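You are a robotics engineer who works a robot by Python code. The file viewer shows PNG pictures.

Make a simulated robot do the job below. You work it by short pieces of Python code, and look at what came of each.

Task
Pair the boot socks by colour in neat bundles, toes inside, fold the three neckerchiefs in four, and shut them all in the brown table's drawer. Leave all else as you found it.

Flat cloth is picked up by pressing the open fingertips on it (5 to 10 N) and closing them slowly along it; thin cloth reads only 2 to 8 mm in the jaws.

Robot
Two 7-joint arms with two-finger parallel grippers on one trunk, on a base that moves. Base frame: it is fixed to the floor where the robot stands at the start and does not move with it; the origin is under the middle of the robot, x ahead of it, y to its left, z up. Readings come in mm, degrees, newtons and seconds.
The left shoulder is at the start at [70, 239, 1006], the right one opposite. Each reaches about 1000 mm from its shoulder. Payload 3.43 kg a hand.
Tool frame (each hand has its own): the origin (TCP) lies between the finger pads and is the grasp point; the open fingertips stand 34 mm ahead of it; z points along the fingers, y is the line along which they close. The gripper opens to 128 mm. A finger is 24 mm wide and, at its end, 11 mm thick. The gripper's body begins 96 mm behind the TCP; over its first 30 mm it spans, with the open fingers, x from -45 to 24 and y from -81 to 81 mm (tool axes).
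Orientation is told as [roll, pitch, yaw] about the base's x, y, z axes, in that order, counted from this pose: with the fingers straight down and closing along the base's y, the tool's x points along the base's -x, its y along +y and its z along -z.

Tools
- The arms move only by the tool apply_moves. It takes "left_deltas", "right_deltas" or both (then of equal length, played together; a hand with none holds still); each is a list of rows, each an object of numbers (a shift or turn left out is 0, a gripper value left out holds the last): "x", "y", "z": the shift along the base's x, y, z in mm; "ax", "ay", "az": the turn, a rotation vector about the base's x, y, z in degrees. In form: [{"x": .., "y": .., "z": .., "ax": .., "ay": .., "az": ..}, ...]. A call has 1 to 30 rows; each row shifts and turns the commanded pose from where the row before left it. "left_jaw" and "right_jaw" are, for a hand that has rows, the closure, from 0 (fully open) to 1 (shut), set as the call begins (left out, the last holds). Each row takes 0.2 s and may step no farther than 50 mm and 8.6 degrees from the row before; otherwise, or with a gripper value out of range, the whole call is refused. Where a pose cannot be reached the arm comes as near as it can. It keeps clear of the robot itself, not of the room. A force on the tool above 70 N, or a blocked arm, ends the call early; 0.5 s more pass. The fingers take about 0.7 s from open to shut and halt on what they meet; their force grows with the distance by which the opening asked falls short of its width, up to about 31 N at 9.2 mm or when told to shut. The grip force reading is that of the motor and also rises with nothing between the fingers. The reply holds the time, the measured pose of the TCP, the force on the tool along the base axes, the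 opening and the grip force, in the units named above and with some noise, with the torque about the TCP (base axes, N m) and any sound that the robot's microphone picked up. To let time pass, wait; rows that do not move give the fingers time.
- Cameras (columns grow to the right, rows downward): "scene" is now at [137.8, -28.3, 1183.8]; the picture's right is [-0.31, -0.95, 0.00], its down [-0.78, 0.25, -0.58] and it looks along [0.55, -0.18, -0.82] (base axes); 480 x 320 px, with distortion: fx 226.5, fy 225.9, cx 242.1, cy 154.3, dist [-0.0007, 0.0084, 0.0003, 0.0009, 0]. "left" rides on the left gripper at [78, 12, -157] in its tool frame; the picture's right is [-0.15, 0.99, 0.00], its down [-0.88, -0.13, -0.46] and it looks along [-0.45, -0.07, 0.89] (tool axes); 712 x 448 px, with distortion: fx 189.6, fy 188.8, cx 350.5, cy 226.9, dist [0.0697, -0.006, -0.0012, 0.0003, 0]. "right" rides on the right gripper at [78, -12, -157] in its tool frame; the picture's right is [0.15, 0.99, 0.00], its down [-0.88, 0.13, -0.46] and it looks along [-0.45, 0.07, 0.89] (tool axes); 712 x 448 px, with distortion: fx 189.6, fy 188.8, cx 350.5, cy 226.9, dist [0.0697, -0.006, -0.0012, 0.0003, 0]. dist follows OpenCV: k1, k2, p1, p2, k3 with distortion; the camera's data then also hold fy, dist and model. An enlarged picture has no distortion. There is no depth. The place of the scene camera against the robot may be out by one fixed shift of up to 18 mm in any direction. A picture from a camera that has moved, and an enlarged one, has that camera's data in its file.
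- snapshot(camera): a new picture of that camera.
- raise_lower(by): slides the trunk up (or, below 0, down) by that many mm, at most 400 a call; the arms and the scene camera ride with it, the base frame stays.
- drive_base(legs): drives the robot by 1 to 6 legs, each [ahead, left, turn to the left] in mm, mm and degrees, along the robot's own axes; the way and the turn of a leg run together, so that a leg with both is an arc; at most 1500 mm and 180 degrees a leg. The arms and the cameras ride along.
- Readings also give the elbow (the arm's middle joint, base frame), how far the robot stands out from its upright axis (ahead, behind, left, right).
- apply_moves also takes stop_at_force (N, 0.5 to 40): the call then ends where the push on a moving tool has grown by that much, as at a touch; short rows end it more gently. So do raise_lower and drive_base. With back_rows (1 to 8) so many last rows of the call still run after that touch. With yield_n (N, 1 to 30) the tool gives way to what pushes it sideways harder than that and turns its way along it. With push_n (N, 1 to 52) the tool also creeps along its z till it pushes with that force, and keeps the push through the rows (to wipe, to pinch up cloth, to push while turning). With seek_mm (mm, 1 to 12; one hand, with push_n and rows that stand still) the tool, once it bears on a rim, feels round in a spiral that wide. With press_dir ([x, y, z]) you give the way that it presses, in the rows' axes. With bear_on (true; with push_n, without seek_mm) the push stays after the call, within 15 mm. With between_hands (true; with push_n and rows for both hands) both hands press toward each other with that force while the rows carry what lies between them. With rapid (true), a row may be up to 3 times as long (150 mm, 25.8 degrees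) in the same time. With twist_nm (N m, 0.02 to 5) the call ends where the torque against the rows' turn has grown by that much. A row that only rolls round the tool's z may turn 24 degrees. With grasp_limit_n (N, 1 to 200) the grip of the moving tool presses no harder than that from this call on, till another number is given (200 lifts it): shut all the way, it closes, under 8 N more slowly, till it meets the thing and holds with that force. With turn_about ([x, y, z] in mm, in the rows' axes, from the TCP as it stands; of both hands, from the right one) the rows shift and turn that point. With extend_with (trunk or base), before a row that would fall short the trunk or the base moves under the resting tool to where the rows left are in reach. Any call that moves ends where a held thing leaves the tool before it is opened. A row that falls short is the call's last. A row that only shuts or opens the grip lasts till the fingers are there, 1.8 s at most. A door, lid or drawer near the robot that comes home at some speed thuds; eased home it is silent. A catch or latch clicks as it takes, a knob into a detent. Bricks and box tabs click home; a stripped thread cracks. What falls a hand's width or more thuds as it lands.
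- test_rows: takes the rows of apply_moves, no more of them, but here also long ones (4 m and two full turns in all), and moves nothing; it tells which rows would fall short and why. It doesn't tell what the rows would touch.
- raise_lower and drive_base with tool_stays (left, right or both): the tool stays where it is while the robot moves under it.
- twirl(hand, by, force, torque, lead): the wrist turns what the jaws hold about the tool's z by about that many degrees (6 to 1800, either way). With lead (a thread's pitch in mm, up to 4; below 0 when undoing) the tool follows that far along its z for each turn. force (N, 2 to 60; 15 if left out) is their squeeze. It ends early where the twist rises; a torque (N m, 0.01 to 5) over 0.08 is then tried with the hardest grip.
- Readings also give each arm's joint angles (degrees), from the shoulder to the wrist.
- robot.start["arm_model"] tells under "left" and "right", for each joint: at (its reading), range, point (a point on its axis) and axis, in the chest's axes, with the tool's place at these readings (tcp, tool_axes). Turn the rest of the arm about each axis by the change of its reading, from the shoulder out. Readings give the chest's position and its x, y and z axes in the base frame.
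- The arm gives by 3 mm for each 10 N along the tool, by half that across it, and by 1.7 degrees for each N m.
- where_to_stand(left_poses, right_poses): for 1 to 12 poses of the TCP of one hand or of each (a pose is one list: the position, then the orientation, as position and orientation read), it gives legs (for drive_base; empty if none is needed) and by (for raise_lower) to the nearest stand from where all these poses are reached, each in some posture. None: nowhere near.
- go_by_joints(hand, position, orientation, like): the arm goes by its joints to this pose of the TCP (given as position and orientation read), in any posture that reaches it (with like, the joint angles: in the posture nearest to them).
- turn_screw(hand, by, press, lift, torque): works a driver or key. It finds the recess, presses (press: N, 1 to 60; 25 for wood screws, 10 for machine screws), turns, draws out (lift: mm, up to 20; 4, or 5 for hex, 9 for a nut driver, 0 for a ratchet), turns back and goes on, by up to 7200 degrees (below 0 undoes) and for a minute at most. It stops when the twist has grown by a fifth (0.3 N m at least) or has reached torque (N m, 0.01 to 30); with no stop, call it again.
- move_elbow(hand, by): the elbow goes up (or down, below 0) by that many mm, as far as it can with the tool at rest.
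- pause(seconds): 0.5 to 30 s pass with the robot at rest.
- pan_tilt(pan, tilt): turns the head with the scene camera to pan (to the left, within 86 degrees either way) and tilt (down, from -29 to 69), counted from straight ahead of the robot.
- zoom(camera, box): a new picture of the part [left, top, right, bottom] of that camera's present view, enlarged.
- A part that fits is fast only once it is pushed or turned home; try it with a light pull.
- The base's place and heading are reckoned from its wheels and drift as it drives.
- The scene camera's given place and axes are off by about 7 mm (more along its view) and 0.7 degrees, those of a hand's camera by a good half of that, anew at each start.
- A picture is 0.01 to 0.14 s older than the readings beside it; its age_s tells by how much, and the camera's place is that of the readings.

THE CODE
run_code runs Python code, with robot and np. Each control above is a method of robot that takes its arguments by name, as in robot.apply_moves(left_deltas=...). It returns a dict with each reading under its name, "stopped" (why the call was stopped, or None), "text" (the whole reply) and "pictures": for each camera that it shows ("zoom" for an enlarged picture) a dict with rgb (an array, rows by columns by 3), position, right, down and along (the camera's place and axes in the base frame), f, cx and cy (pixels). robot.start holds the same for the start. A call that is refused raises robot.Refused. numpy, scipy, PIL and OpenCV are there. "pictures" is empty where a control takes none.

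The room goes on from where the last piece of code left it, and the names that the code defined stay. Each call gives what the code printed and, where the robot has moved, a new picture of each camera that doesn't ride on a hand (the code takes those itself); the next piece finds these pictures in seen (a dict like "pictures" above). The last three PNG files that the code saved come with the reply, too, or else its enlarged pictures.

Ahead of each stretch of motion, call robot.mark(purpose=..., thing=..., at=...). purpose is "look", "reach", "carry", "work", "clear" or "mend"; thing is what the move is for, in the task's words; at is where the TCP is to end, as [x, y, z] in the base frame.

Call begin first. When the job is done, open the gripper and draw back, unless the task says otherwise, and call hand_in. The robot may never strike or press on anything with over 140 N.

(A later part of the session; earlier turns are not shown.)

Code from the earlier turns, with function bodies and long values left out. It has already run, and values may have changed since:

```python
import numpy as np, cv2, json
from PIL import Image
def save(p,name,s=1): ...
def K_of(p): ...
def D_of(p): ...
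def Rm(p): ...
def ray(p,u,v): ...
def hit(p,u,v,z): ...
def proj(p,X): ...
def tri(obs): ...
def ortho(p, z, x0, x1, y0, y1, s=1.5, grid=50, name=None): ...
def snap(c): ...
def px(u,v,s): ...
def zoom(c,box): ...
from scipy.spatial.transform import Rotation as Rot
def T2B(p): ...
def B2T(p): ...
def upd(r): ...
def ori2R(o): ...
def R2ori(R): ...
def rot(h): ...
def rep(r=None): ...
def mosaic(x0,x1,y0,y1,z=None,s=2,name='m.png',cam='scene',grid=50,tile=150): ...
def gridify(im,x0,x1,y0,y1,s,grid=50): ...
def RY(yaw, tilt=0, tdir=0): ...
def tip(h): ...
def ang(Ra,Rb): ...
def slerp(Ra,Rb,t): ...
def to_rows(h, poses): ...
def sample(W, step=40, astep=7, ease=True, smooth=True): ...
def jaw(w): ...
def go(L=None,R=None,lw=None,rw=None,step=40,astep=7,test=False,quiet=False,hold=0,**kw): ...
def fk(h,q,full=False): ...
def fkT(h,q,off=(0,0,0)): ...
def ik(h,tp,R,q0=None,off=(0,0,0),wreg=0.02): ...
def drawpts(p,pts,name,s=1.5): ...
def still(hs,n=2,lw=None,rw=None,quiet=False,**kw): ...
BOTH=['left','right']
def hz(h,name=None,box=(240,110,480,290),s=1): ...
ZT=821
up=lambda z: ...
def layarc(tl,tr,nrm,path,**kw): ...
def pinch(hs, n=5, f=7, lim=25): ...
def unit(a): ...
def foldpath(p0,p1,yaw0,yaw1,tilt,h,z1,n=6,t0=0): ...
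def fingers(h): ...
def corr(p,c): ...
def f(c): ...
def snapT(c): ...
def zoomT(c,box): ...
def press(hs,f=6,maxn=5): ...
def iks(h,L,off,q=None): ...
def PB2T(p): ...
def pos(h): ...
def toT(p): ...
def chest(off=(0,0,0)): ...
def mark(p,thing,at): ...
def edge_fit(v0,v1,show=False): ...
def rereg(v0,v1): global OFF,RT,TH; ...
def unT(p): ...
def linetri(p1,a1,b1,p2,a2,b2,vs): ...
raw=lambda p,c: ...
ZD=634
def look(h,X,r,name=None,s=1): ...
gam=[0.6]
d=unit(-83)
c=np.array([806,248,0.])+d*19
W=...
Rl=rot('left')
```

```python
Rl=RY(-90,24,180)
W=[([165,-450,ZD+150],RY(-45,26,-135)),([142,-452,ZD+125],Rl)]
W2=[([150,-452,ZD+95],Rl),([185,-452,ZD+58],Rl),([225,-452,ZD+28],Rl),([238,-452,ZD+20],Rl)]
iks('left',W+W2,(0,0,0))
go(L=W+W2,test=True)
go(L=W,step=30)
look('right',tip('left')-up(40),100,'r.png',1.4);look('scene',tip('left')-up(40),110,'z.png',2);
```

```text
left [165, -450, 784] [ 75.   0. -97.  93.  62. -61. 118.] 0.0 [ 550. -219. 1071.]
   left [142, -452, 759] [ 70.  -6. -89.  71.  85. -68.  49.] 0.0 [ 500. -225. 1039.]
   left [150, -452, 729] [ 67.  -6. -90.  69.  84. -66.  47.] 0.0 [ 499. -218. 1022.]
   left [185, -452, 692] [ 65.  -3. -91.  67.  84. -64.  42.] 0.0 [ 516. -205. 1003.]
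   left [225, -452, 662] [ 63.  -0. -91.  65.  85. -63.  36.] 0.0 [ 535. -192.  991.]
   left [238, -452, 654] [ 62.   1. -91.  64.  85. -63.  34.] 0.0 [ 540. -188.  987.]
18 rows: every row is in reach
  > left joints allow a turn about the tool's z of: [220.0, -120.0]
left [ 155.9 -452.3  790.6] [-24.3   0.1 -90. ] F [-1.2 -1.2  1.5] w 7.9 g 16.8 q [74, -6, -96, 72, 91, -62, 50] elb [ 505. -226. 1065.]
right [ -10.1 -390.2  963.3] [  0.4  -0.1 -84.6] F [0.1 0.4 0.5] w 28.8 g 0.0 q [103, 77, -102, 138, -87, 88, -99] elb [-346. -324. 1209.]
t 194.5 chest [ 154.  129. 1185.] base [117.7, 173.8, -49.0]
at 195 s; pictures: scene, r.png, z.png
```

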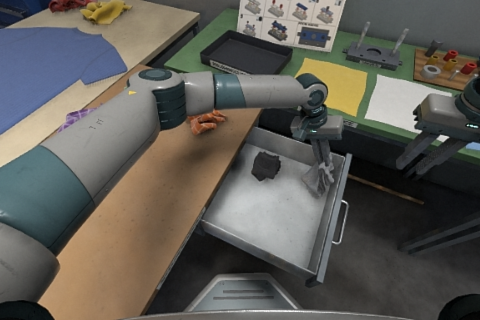

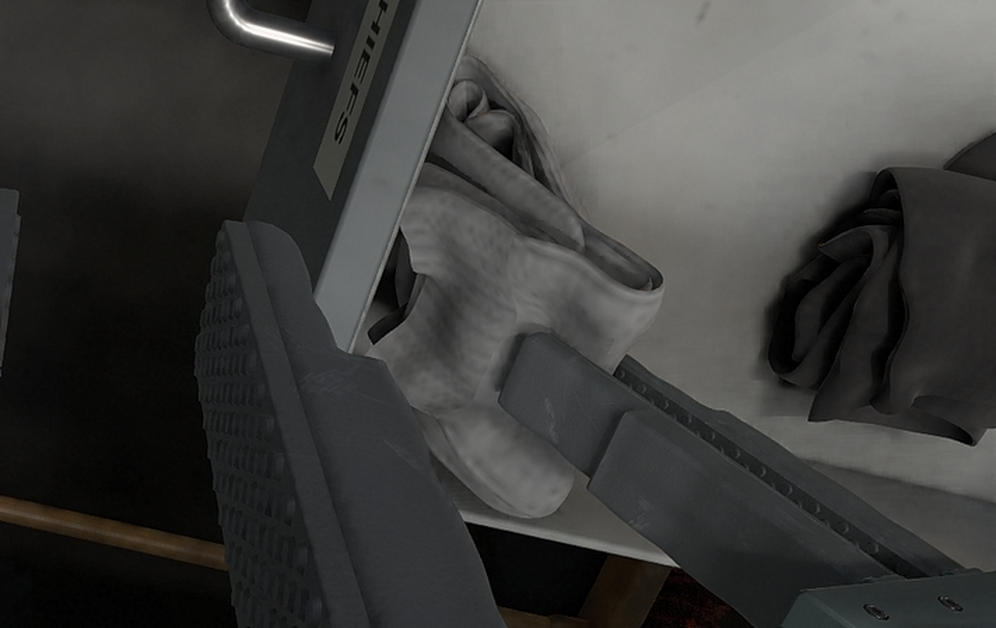

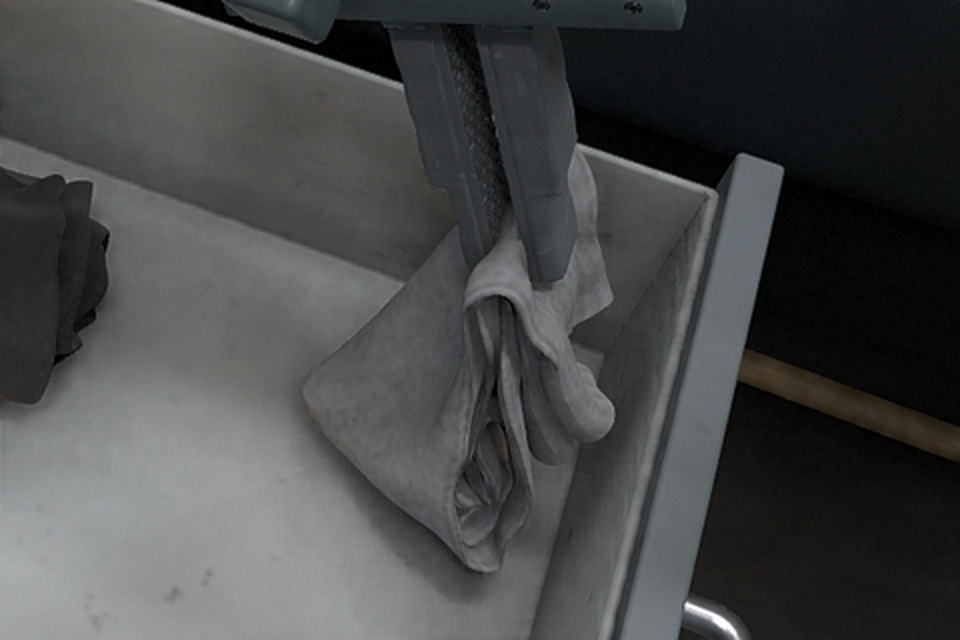

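```python
q=look('scene',tip('left')-up(40),110)
def hitv(p,u,v,val,axis=1):
    d=ray(p,u,v);o=p['position'];return o+d*(val-o[axis])/d[axis]
for uv in [(303,390),(485,572),(610,425),(612,305)]:
    print(uv,[hitv(q,*px(*uv,2),v).round().tolist() for v in(-400,-430,-460,-490)])
look('left',tip('left')-up(40),110,'l.png',1.4);
```

```text
(303, 390) [[193.0, -400.0, 722.0], [191.0, -430.0, 670.0], [188.0, -460.0, 619.0], [185.0, -490.0, 567.0]]
(485, 572) [[109.0, -400.0, 646.0], [99.0, -430.0, 589.0], [90.0, -460.0, 531.0], [81.0, -490.0, 473.0]]
(610, 425) [[105.0, -400.0, 770.0], [95.0, -430.0, 722.0], [86.0, -460.0, 674.0], [76.0, -490.0, 626.0]]
(612, 305) [[125.0, -400.0, 832.0], [117.0, -430.0, 789.0], [109.0, -460.0, 746.0], [101.0, -490.0, 703.0]]
at 195 s; pictures: l.png
```

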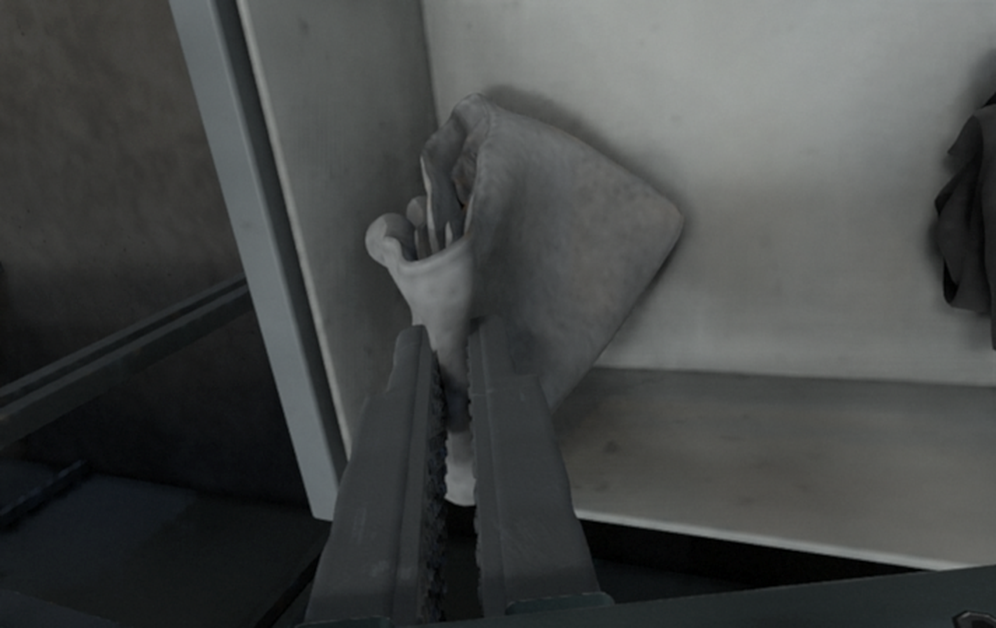

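```python
Rl=Rot.from_euler('x',-20,degrees=True).as_matrix()@RY(-100,26,180)
print(Rl[:,2])
W=[([142,-456,ZD+118],Rl),([152,-455,ZD+100],Rl),([185,-450,ZD+75],Rl)]
iks('left',W+[([240,-450,ZD+20],Rl)],(0,0,0))
go(L=W,step=20)
look('left',tip('left')-up(40),110,'l.png',1.4);look('scene',tip('left')-up(40),110,'z.png',2);
```

```text
[-0.43837115 -0.30740567 -0.84459013]
   left [142, -456, 752] [ 70.   1. -98.  89.  63. -50.  54.] 0.0 [ 550. -209. 1038.]
   left [152, -455, 734] [ 69.   2. -99.  88.  62. -49.  53.] 0.0 [ 555. -202. 1028.]
   left [185, -450, 709] [  68.    5. -100.   89.   62.  -46.   50.] 0.0 [ 578. -187. 1018.]
   left [240, -450, 654] [  65.   10. -102.   84.   65.  -40.   41.] 0.0 [ 602. -163.  997.]
  > left joints allow a turn about the tool's z of: [310.0, -160.0]
left [ 200.2 -439.6  737.1] [-22.3 -24.  -99.7] F [-2.9 -2.9  1.7] w 7.9 g 15.9 q [70, 5, -104, 89, 63, -44, 53] elb [ 579. -187. 1034.]
right [ -10.3 -390.2  963.3] [  0.4  -0.1 -84.6] F [0.1 0.2 1.2] w 28.8 g 0.1 q [103, 77, -102, 138, -87, 88, -100] elb [-346. -323. 1209.]
t 197.5 chest [ 155.  129. 1185.] base [117.7, 173.8, -49.0]
at 198 s; pictures: scene, l.png, z.png
```

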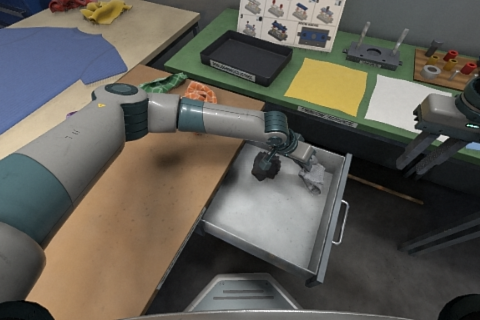

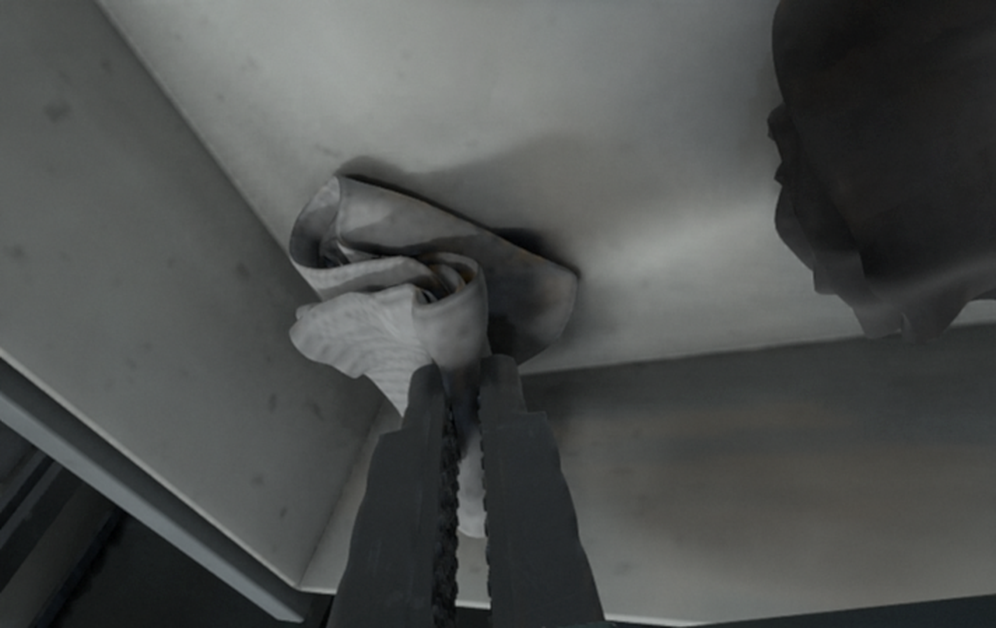

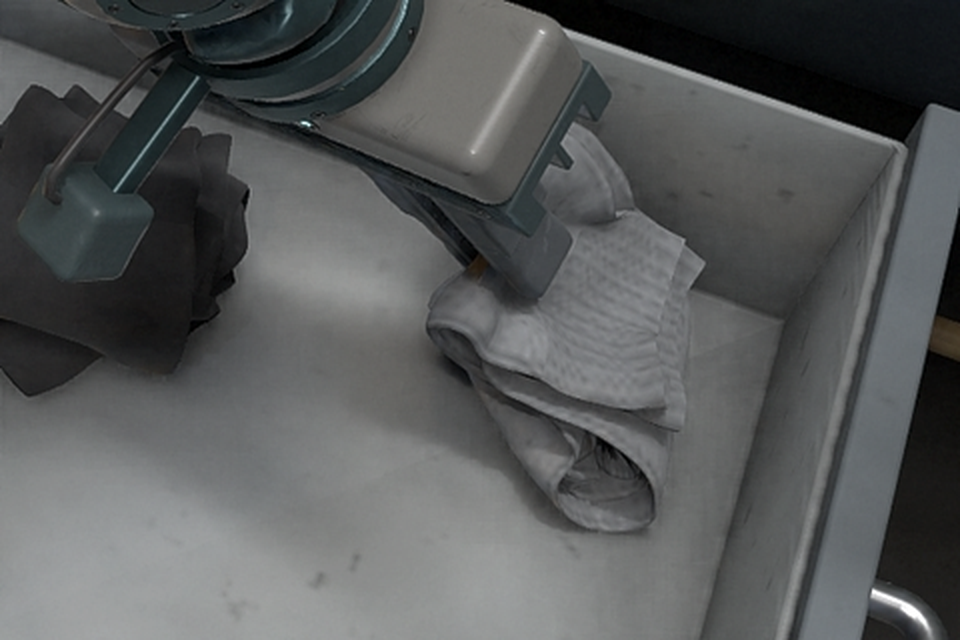

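```python
R2=Rot.from_euler('x',-14,degrees=True).as_matrix()@RY(-90,20,180)
go(L=[([218,-425,ZD+66],slerp(Rl,R2,.5)),([240,-392,ZD+50],R2),([243,-380,ZD+36],R2)],step=20)
look('left',tip('left')-[30,30,20],110,'l.png',1.4);look('scene',tip('left')-[30,30,20],110,'z.png',2);look('right',tip('left')-[30,30,20],110,'r.png',1.4);
```

```text
> left joints allow a turn about the tool's z of: [290.0, -150.0]
left [ 254.1 -372.1  701.4] [-20.  -14.  -90.4] F [-1.2 -2.6  2.5] w 7.9 g 16.3 q [68, 11, -106, 98, 60, -51, 67] elb [ 618. -159. 1021.]
right [ -10.2 -390.3  963.3] [  0.4  -0.1 -84.6] F [-0.7  0.2  0.5] w 28.8 g 0.1 q [103, 77, -102, 138, -87, 88, -100] elb [-346. -323. 1209.]
t 200.7 chest [ 155.  130. 1185.] base [117.7, 173.8, -49.0]
at 201 s; pictures: scene, l.png, z.png, r.png
```

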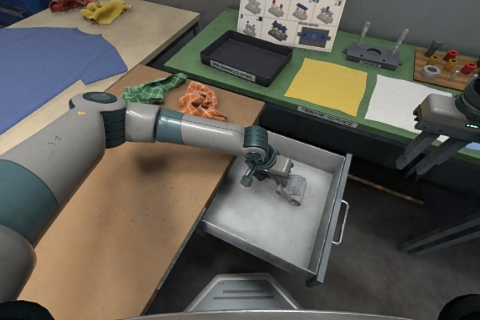

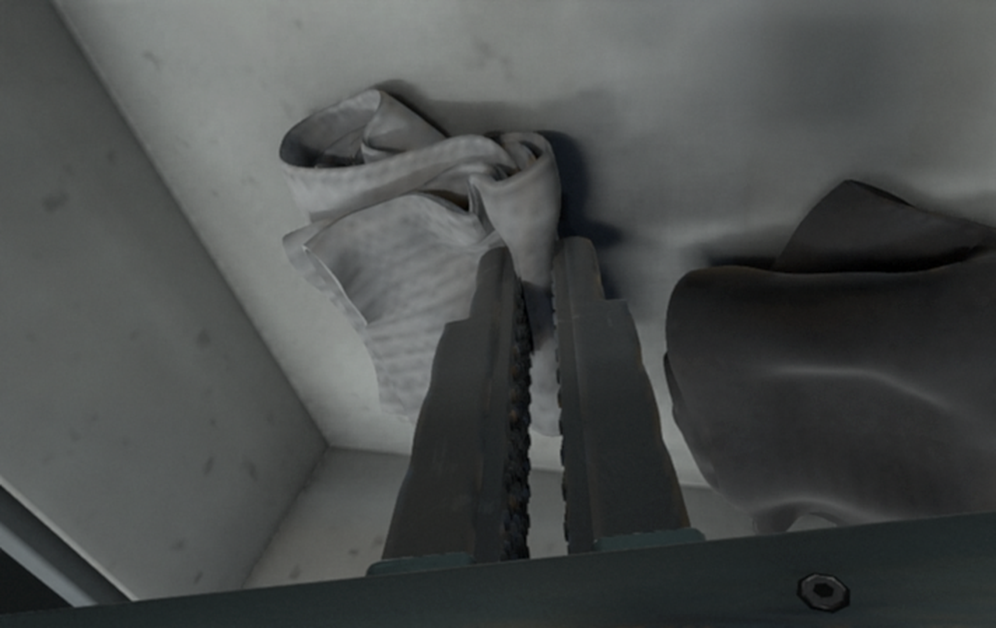

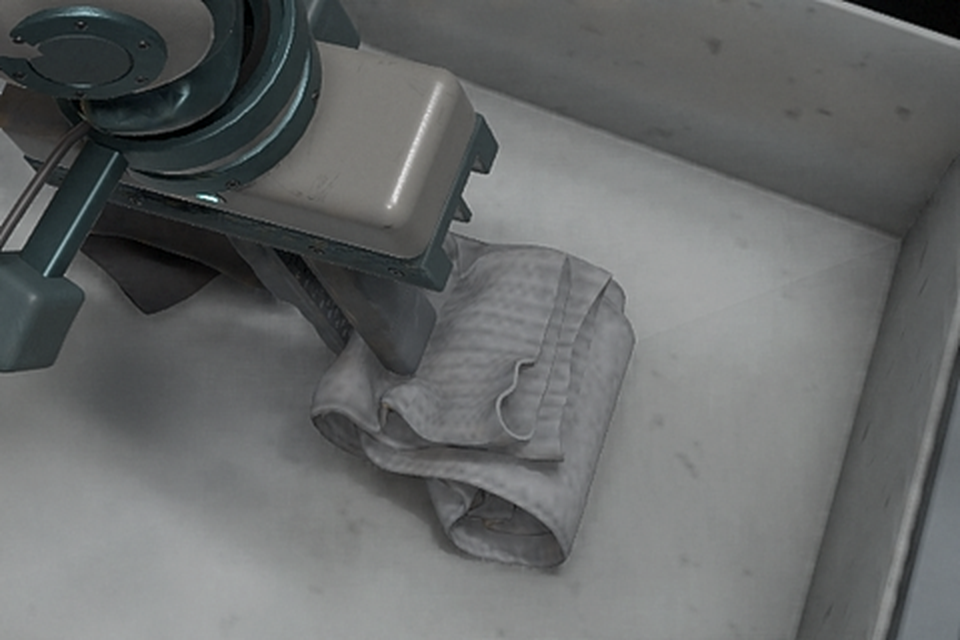

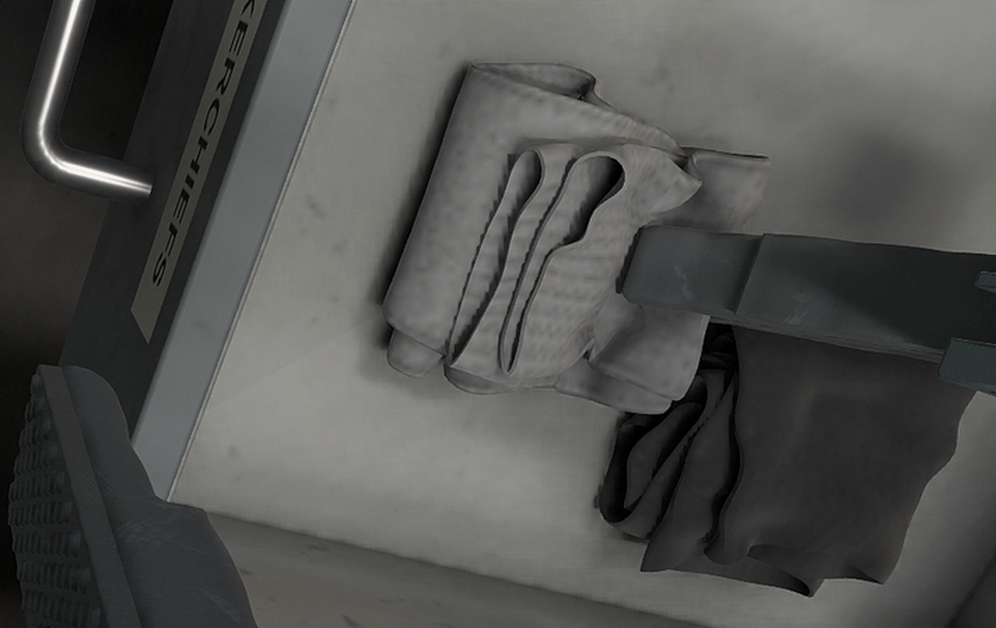

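```python
R3=Rot.from_euler('x',-8,degrees=True).as_matrix()@RY(-78,20,190)
go(L=[([243,-384,ZD+25],R2),([232,-448,ZD+24],R3)],step=18)
t0=tip('left');zax=rot('left')[:,2]
mark('clear','light sock bundle',[330,-330,950])
go(L=[(t0+up(4)-zax*2,None)],lw=24,quiet=True,hold=1)
go(L=[(t0+up(10)-zax*45,None),([290,-380,850],RY(-75,8,190)),([400,-320,930],RY(-67))],step=45)
look('right',[240,-440,655],110,'r.png',1.4);look('scene',[240,-440,655],110,'z.png',2);look('left',[240,-440,655],110,'l.png',1.4);
```

```text
> left joints allow a turn about the tool's z of: [240.0, -140.0]
left [ 244.  -440.9  689.7] [-21.8  -7.2 -78. ] F [-0.8 -0.6  3.3] w 7.9 g 16.0 q [67, 4, -102, 80, 71, -51, 66] elb [ 571. -182. 1014.]
right [ -10.2 -390.2  963.3] [  0.4  -0.1 -84.6] F [-0.4  0.   0.6] w 28.8 g 0.1 q [103, 77, -102, 138, -87, 88, -100] elb [-346. -323. 1209.]
t 202.4 chest [ 155.  130. 1185.] base [117.7, 173.8, -49.0]
  > left joints allow a turn about the tool's z of: [260.0, -80.0]
left [ 400.5 -320.2  964.7] [ -0.4  -0.4 -67.2] F [-0.8 -0.3  0.1] w 23.8 g 0.1 q [96, 22, -95, 113, 94, -85, 89] elb [ 692. -140. 1226.]
right [ -10.1 -390.3  963.3] [  0.4  -0.1 -84.6] F [-0.2 -0.   0.7] w 28.8 g 0.0 q [104, 77, -102, 138, -87, 88, -100] elb [-347. -322. 1208.]
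t 205.5 chest [ 156.  130. 1184.] base [117.7, 173.8, -49.0]
at 205 s; pictures: scene, r.png, z.png, l.png
```

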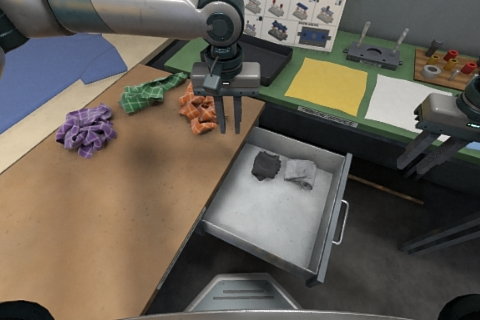

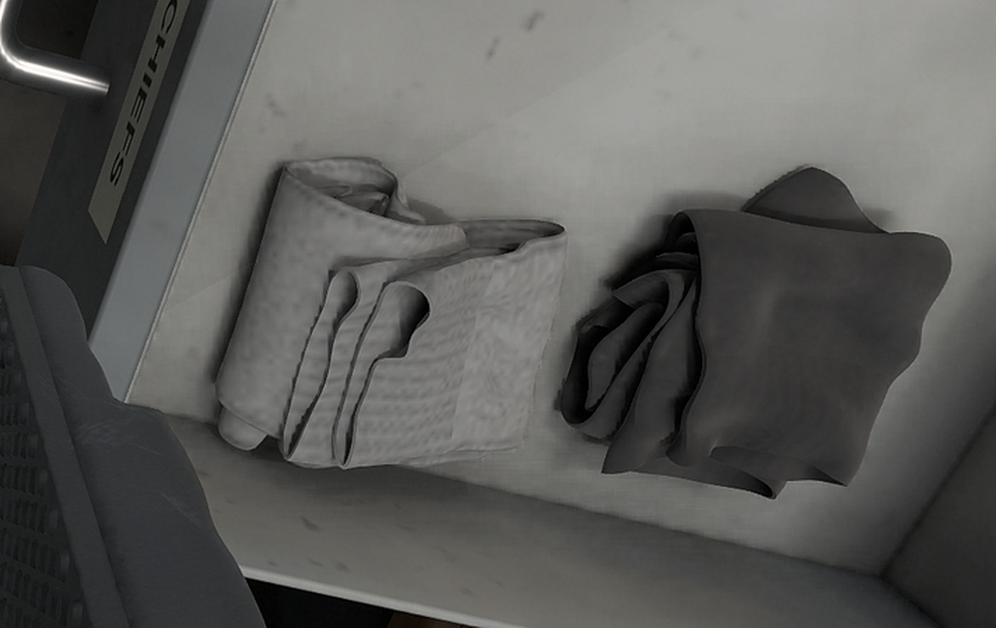

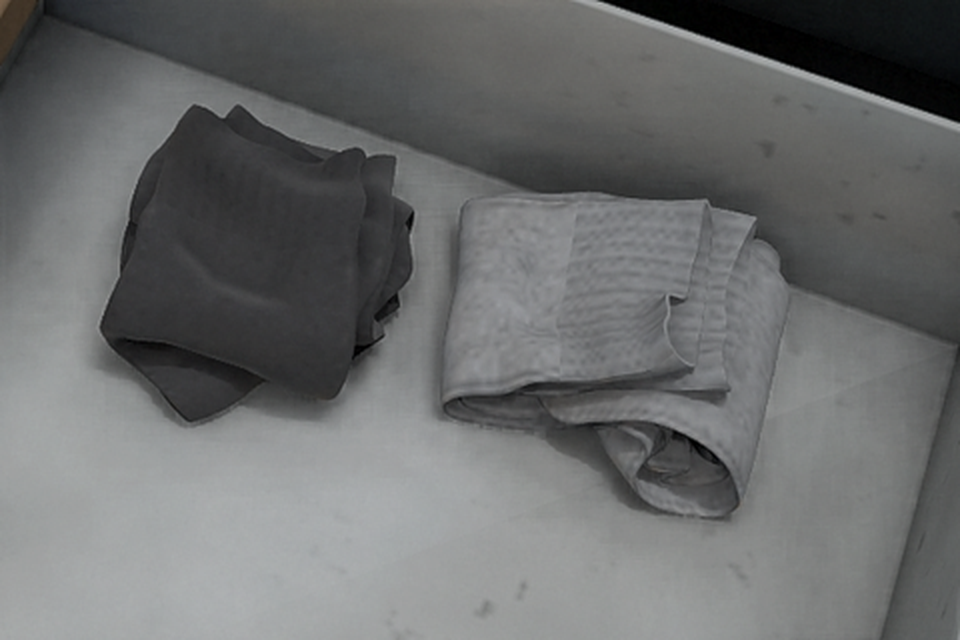

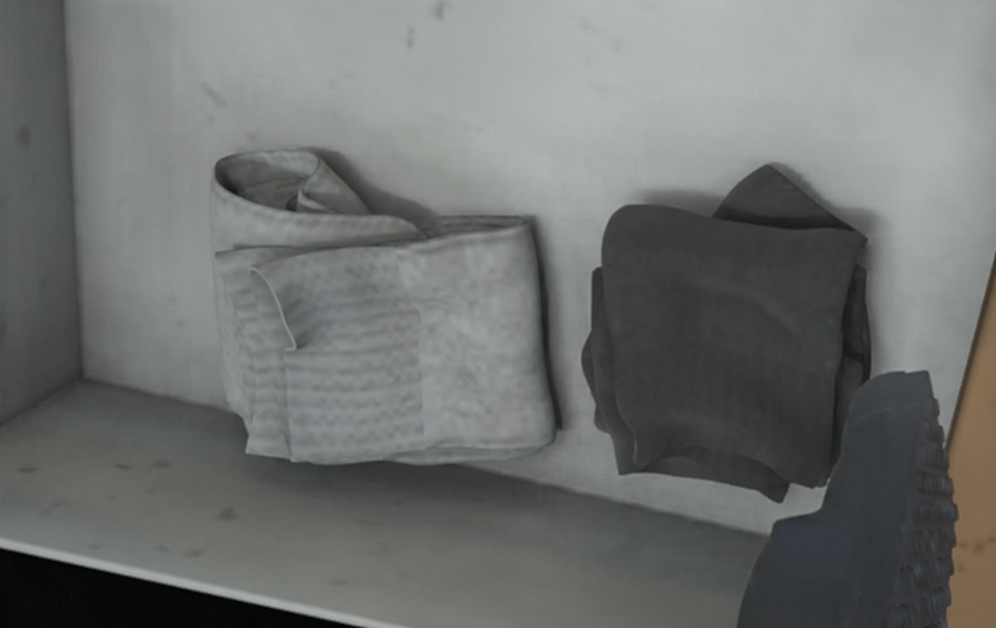

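```python
gam[0]=0.9
QO=look('scene',[570,-465,840],115,'a.png',2.4);QG=look('scene',[790,-470,840],125,'b.png',2.4);QP=look('scene',[860,-240,840],105,'c.png',2.4)
```

```text
at 205 s; pictures: a.png, b.png, c.png
```

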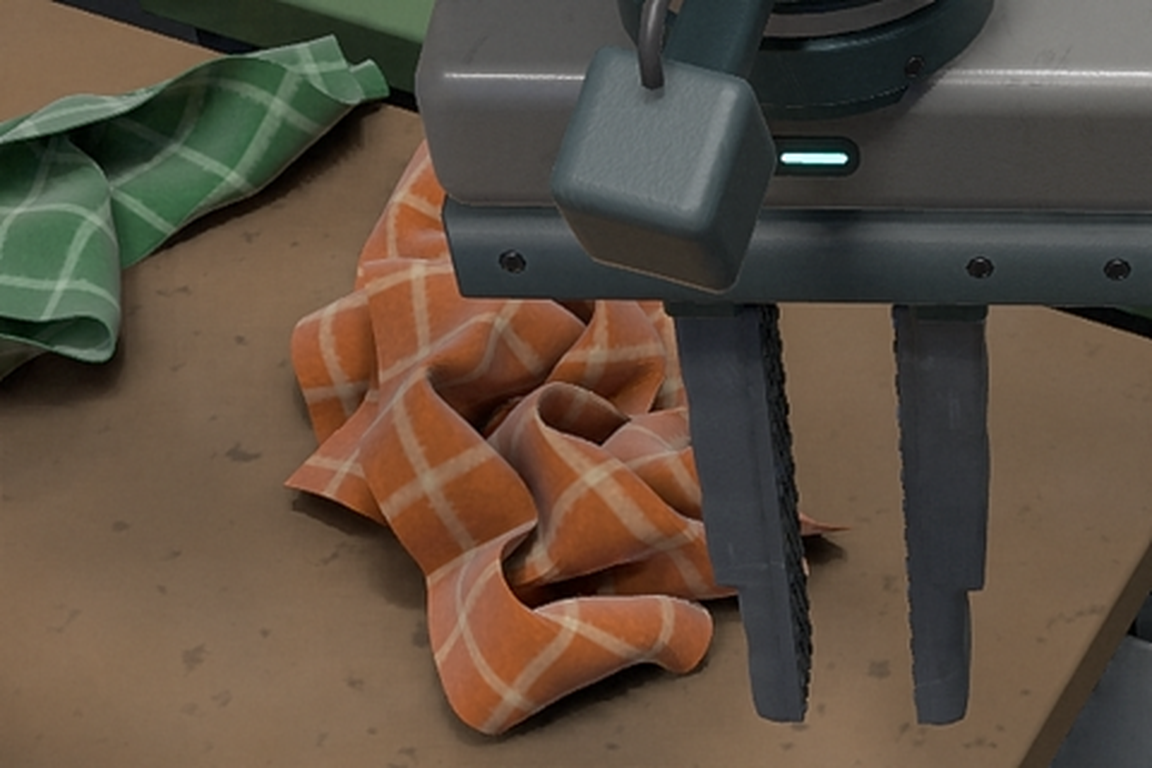

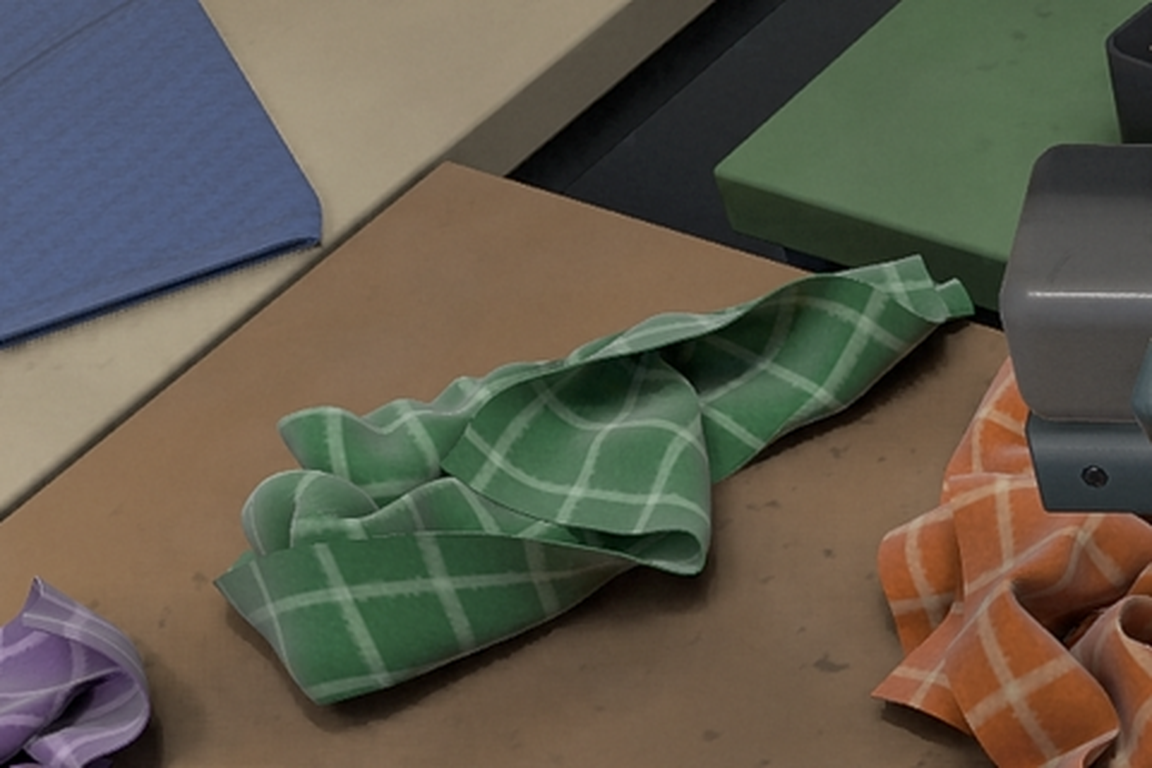

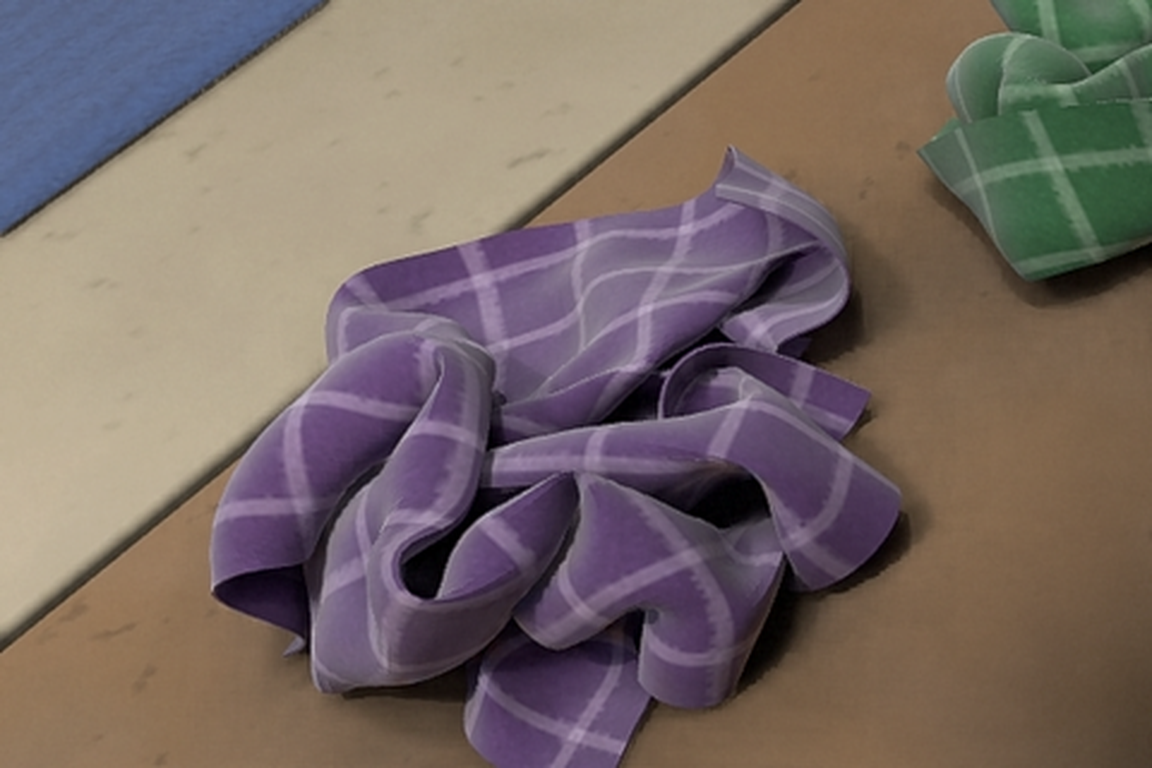

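```python
QOl=look('left',[570,-465,840],125,'a.png',1.6);QOr=look('right',[570,-465,840],100,'b.png',1.6);QGl=look('left',[790,-470,840],125,'c.png',1.6)
```

```text
at 205 s; pictures: a.png, b.png, c.png
```

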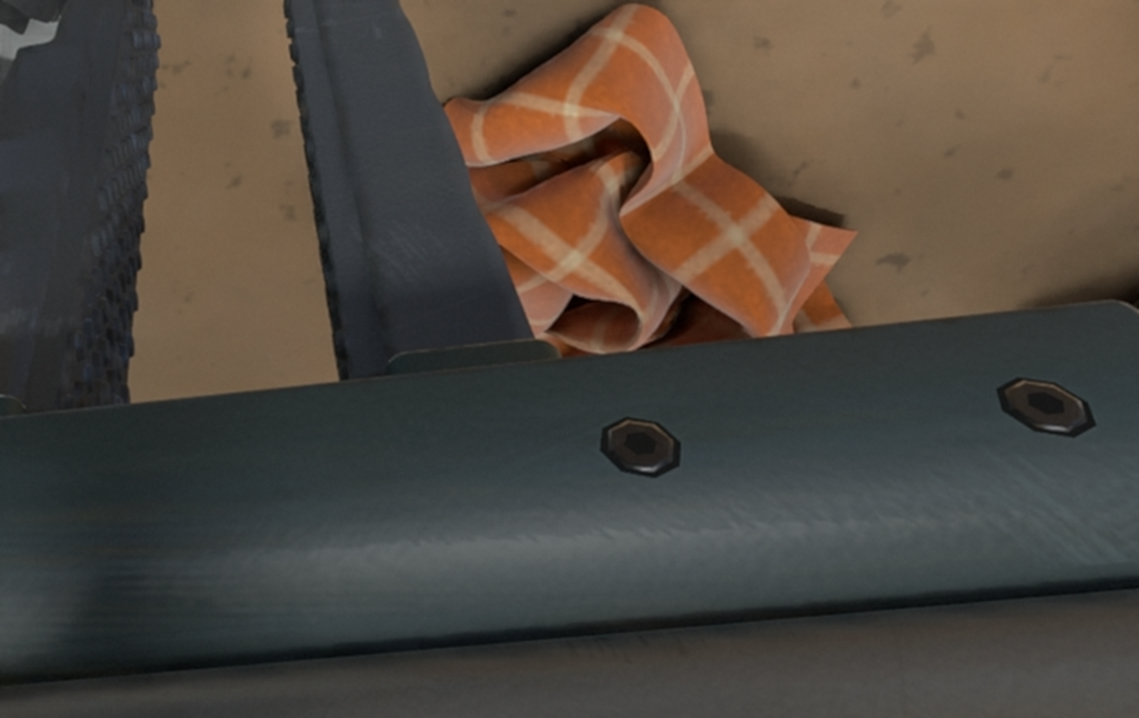

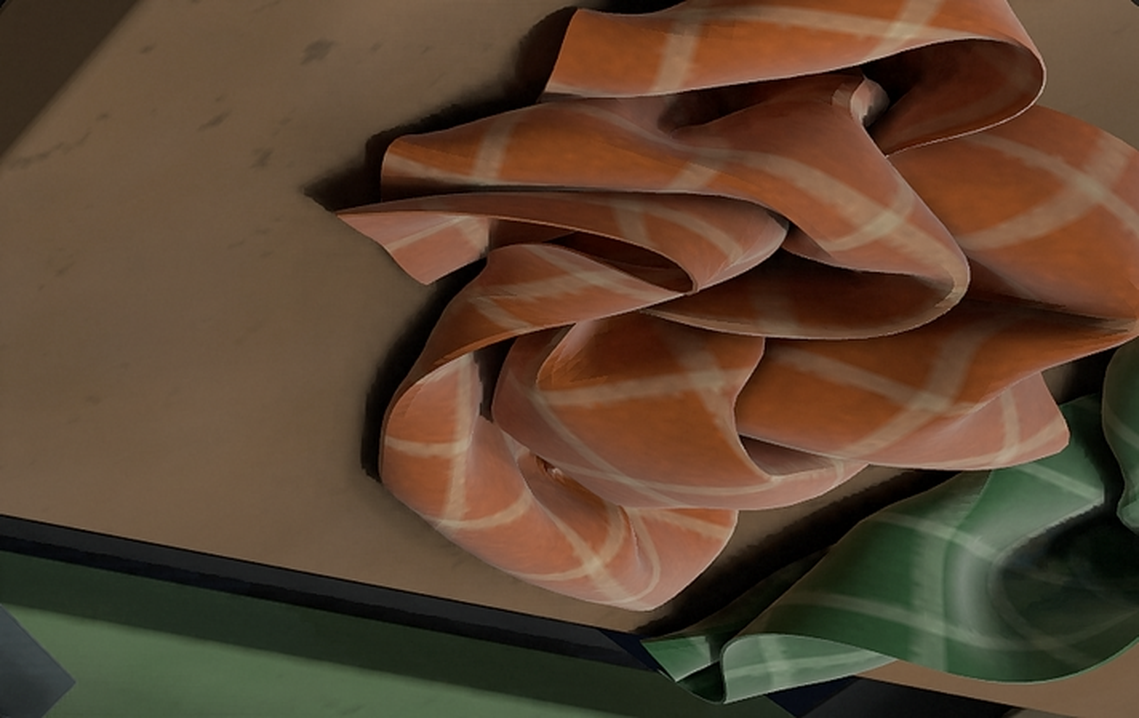

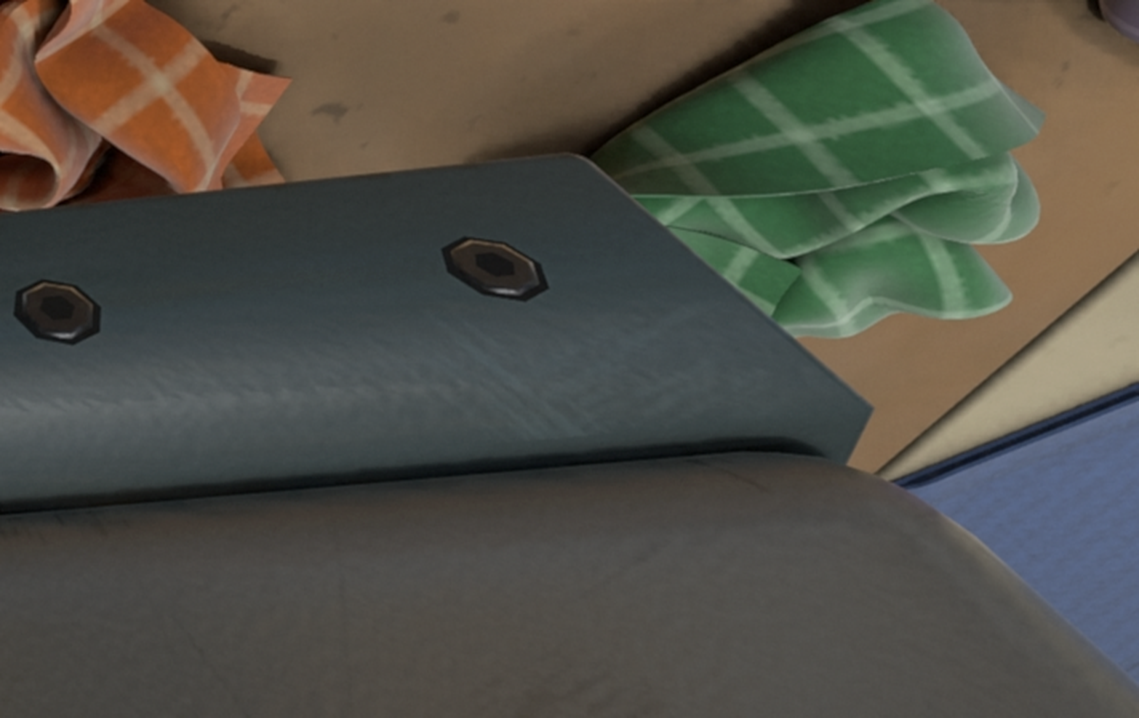

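```python
for nm,a,q,b in [('C1',(286,485),QOl,(857,231)),('C1cross',(352,468),QOl,(812,255)),('C2',(848,529),QOr,(336,213))]:
    X,e=tri([(QO,*px(*a,2.4)),(q,*px(*b,1.6))]); print(nm,X.round(1),np.round(e,1))
for uv in [(428,284),(490,250),(490,215),(600,192),(690,292)]:
    print(uv,[hit(QOr,*px(*uv,1.6),z).round().tolist() for z in (825,840,855)])
ortho(QO,ZT+8,440,700,-600,-330,s=3,name='a.png',grid=25);ortho(QOr,ZT+8,440,700,-600,-330,s=3,name='b.png',grid=25);ortho(QOl,ZT+8,440,700,-600,-330,s=3,name='c.png',grid=25);
```

```text
C1 [ 619.3 -385.7  851.9] [0.8 0.8]
C1cross [ 591.2 -384.4  873.2] [0.1 0.1]
C2 [ 475.4 -451.8  829.9] [2.6 2.6]
(428, 284) [[523.0, -466.0, 825.0], [495.0, -458.0, 840.0], [467.0, -451.0, 855.0]]
(490, 250) [[530.0, -452.0, 825.0], [501.0, -445.0, 840.0], [473.0, -439.0, 855.0]]
(490, 215) [[520.0, -443.0, 825.0], [492.0, -436.0, 840.0], [464.0, -430.0, 855.0]]
(600, 192) [[541.0, -430.0, 825.0], [512.0, -424.0, 840.0], [483.0, -418.0, 855.0]]
(690, 292) [[594.0, -452.0, 825.0], [562.0, -445.0, 840.0], [531.0, -438.0, 855.0]]
at 205 s; pictures: a.png, b.png, c.png
```

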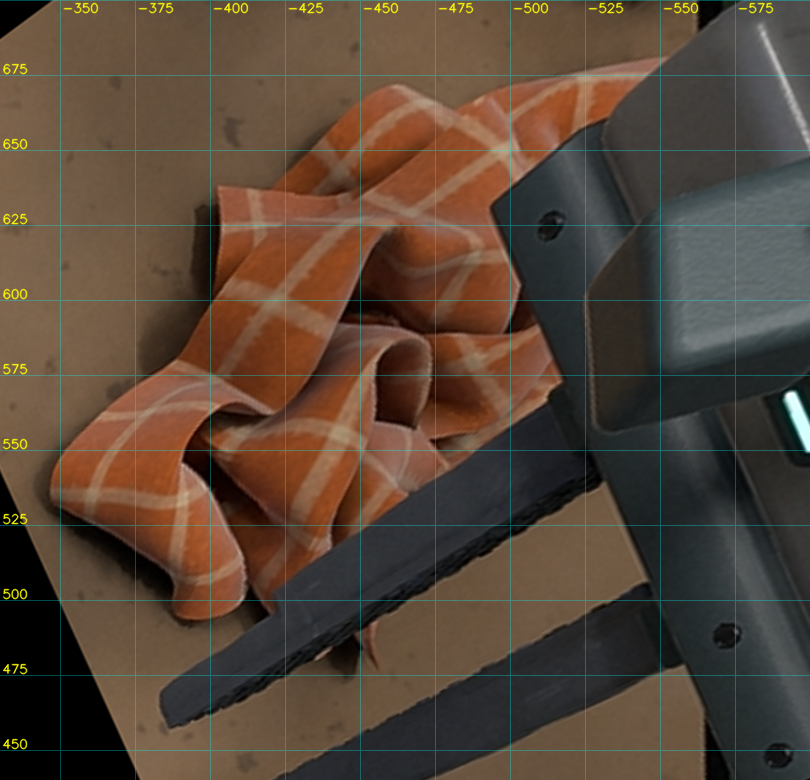

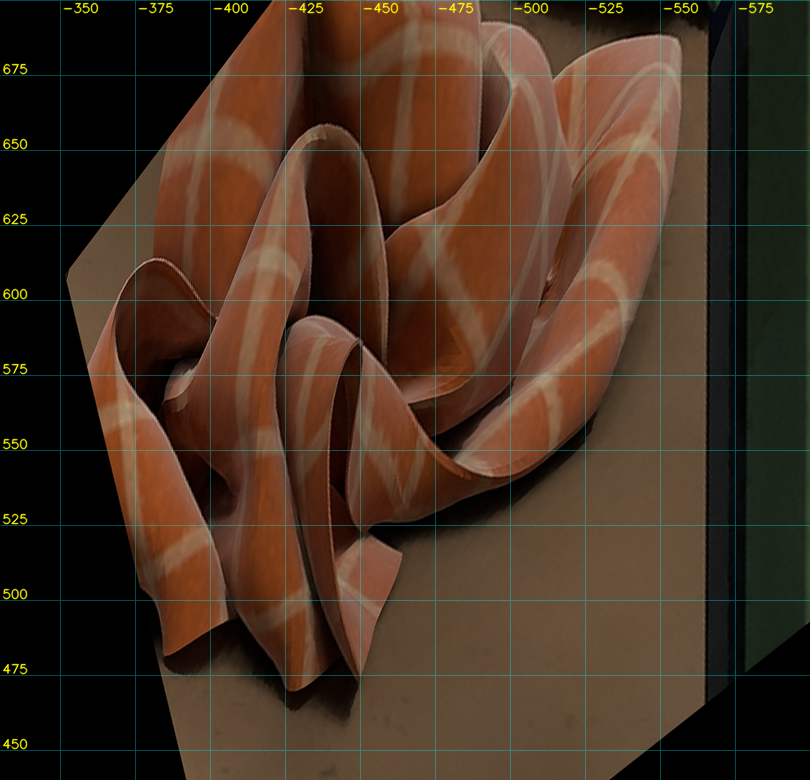

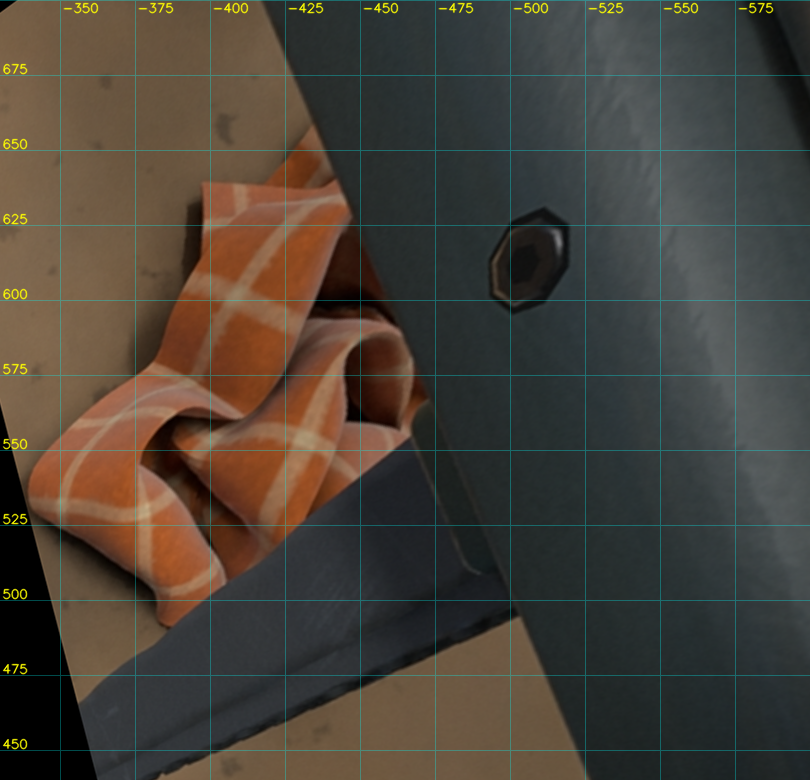

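```python
def rawsnap(c): return toT(snap(c))
def prep(m):
    im=m['im'].astype(np.float32); r,g,b=im[...,0],im[...,1],im[...,2]
    ok=(r>50)&(g/np.maximum(r,1)>0.66)&(g/np.maximum(r,1)<0.86)&(b/np.maximum(r,1)>0.38)&(b/np.maximum(r,1)<0.70)
    ok=cv2.erode(ok.astype(np.uint8),np.ones((9,9),np.uint8))>0
    L=np.log(im.mean(2)+5); hp=cv2.GaussianBlur(L,(0,0),1.5)-cv2.GaussianBlur(L,(0,0),7)
    return np.clip(hp,-.08,.08)*ok,ok
PAIRS=[]
def collect(c1,c2,box,P=60,S=14,thr=0.55):
    m1=mosaic(*box,z=ZT,s=2,name=None,cam=c1,grid=0);m2=mosaic(*box,z=ZT,s=2,name=None,cam=c2,grid=0)
    r1,r2=rawsnap(c1),rawsnap(c2);a,oa=prep(m1);b,ob=prep(m2);H,W=a.shape;P*=2;S*=2;n=0;out=[]
    for i in range(S,H-P-S,P//2+20):
        for j in range(S,W-P-S,P//2+20):
            if oa[i:i+P,j:j+P].mean()<.9 or ob[i:i+P,j:j+P].mean()<.85: continue
            R=cv2.matchTemplate(b[i-S:i+P+S,j-S:j+P+S],a[i:i+P,j:j+P],cv2.TM_CCOEFF_NORMED);_,mx,_,l=cv2.minMaxLoc(R)
            if mx<thr: continue
            X=np.array([box[1]-(i+P/2)/2,box[3]-(j+P/2)/2,ZT]);d=np.array([-(l[1]-S)/2,-(l[0]-S)/2,0])
            PAIRS.append((c1,r1,proj(m1['p'],[X])[0],c2,r2,proj(m2['p'],[X+d])[0]));out.append(d[:2])
    print(c1,c2,len(out),np.round(np.mean(out,0),1) if out else '',np.round(np.std(out,0),1) if out else '')
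collect('scene','left',(400,950,-560,0))
collect('scene','right',(400,700,-580,-100))
S=snapT('scene'); ims=[];FQ={}
for h in BOTH:
    c=proj(S,[tip(h)])[0]; q=zoomT('scene',[c[0]-30,c[1]-25,c[0]+30,c[1]+15]); FQ[h]=q; ims.append(drawpts(q,fingers(h),None,1.5))
Image.fromarray(np.concatenate(ims,1)).save('a.png')
```

```text
scene left 25 [-3.   8.1] [4.2 1.8]
scene right 2 [-7.   6.5] [0.  0.5]
at 205 s; pictures: a.png
```

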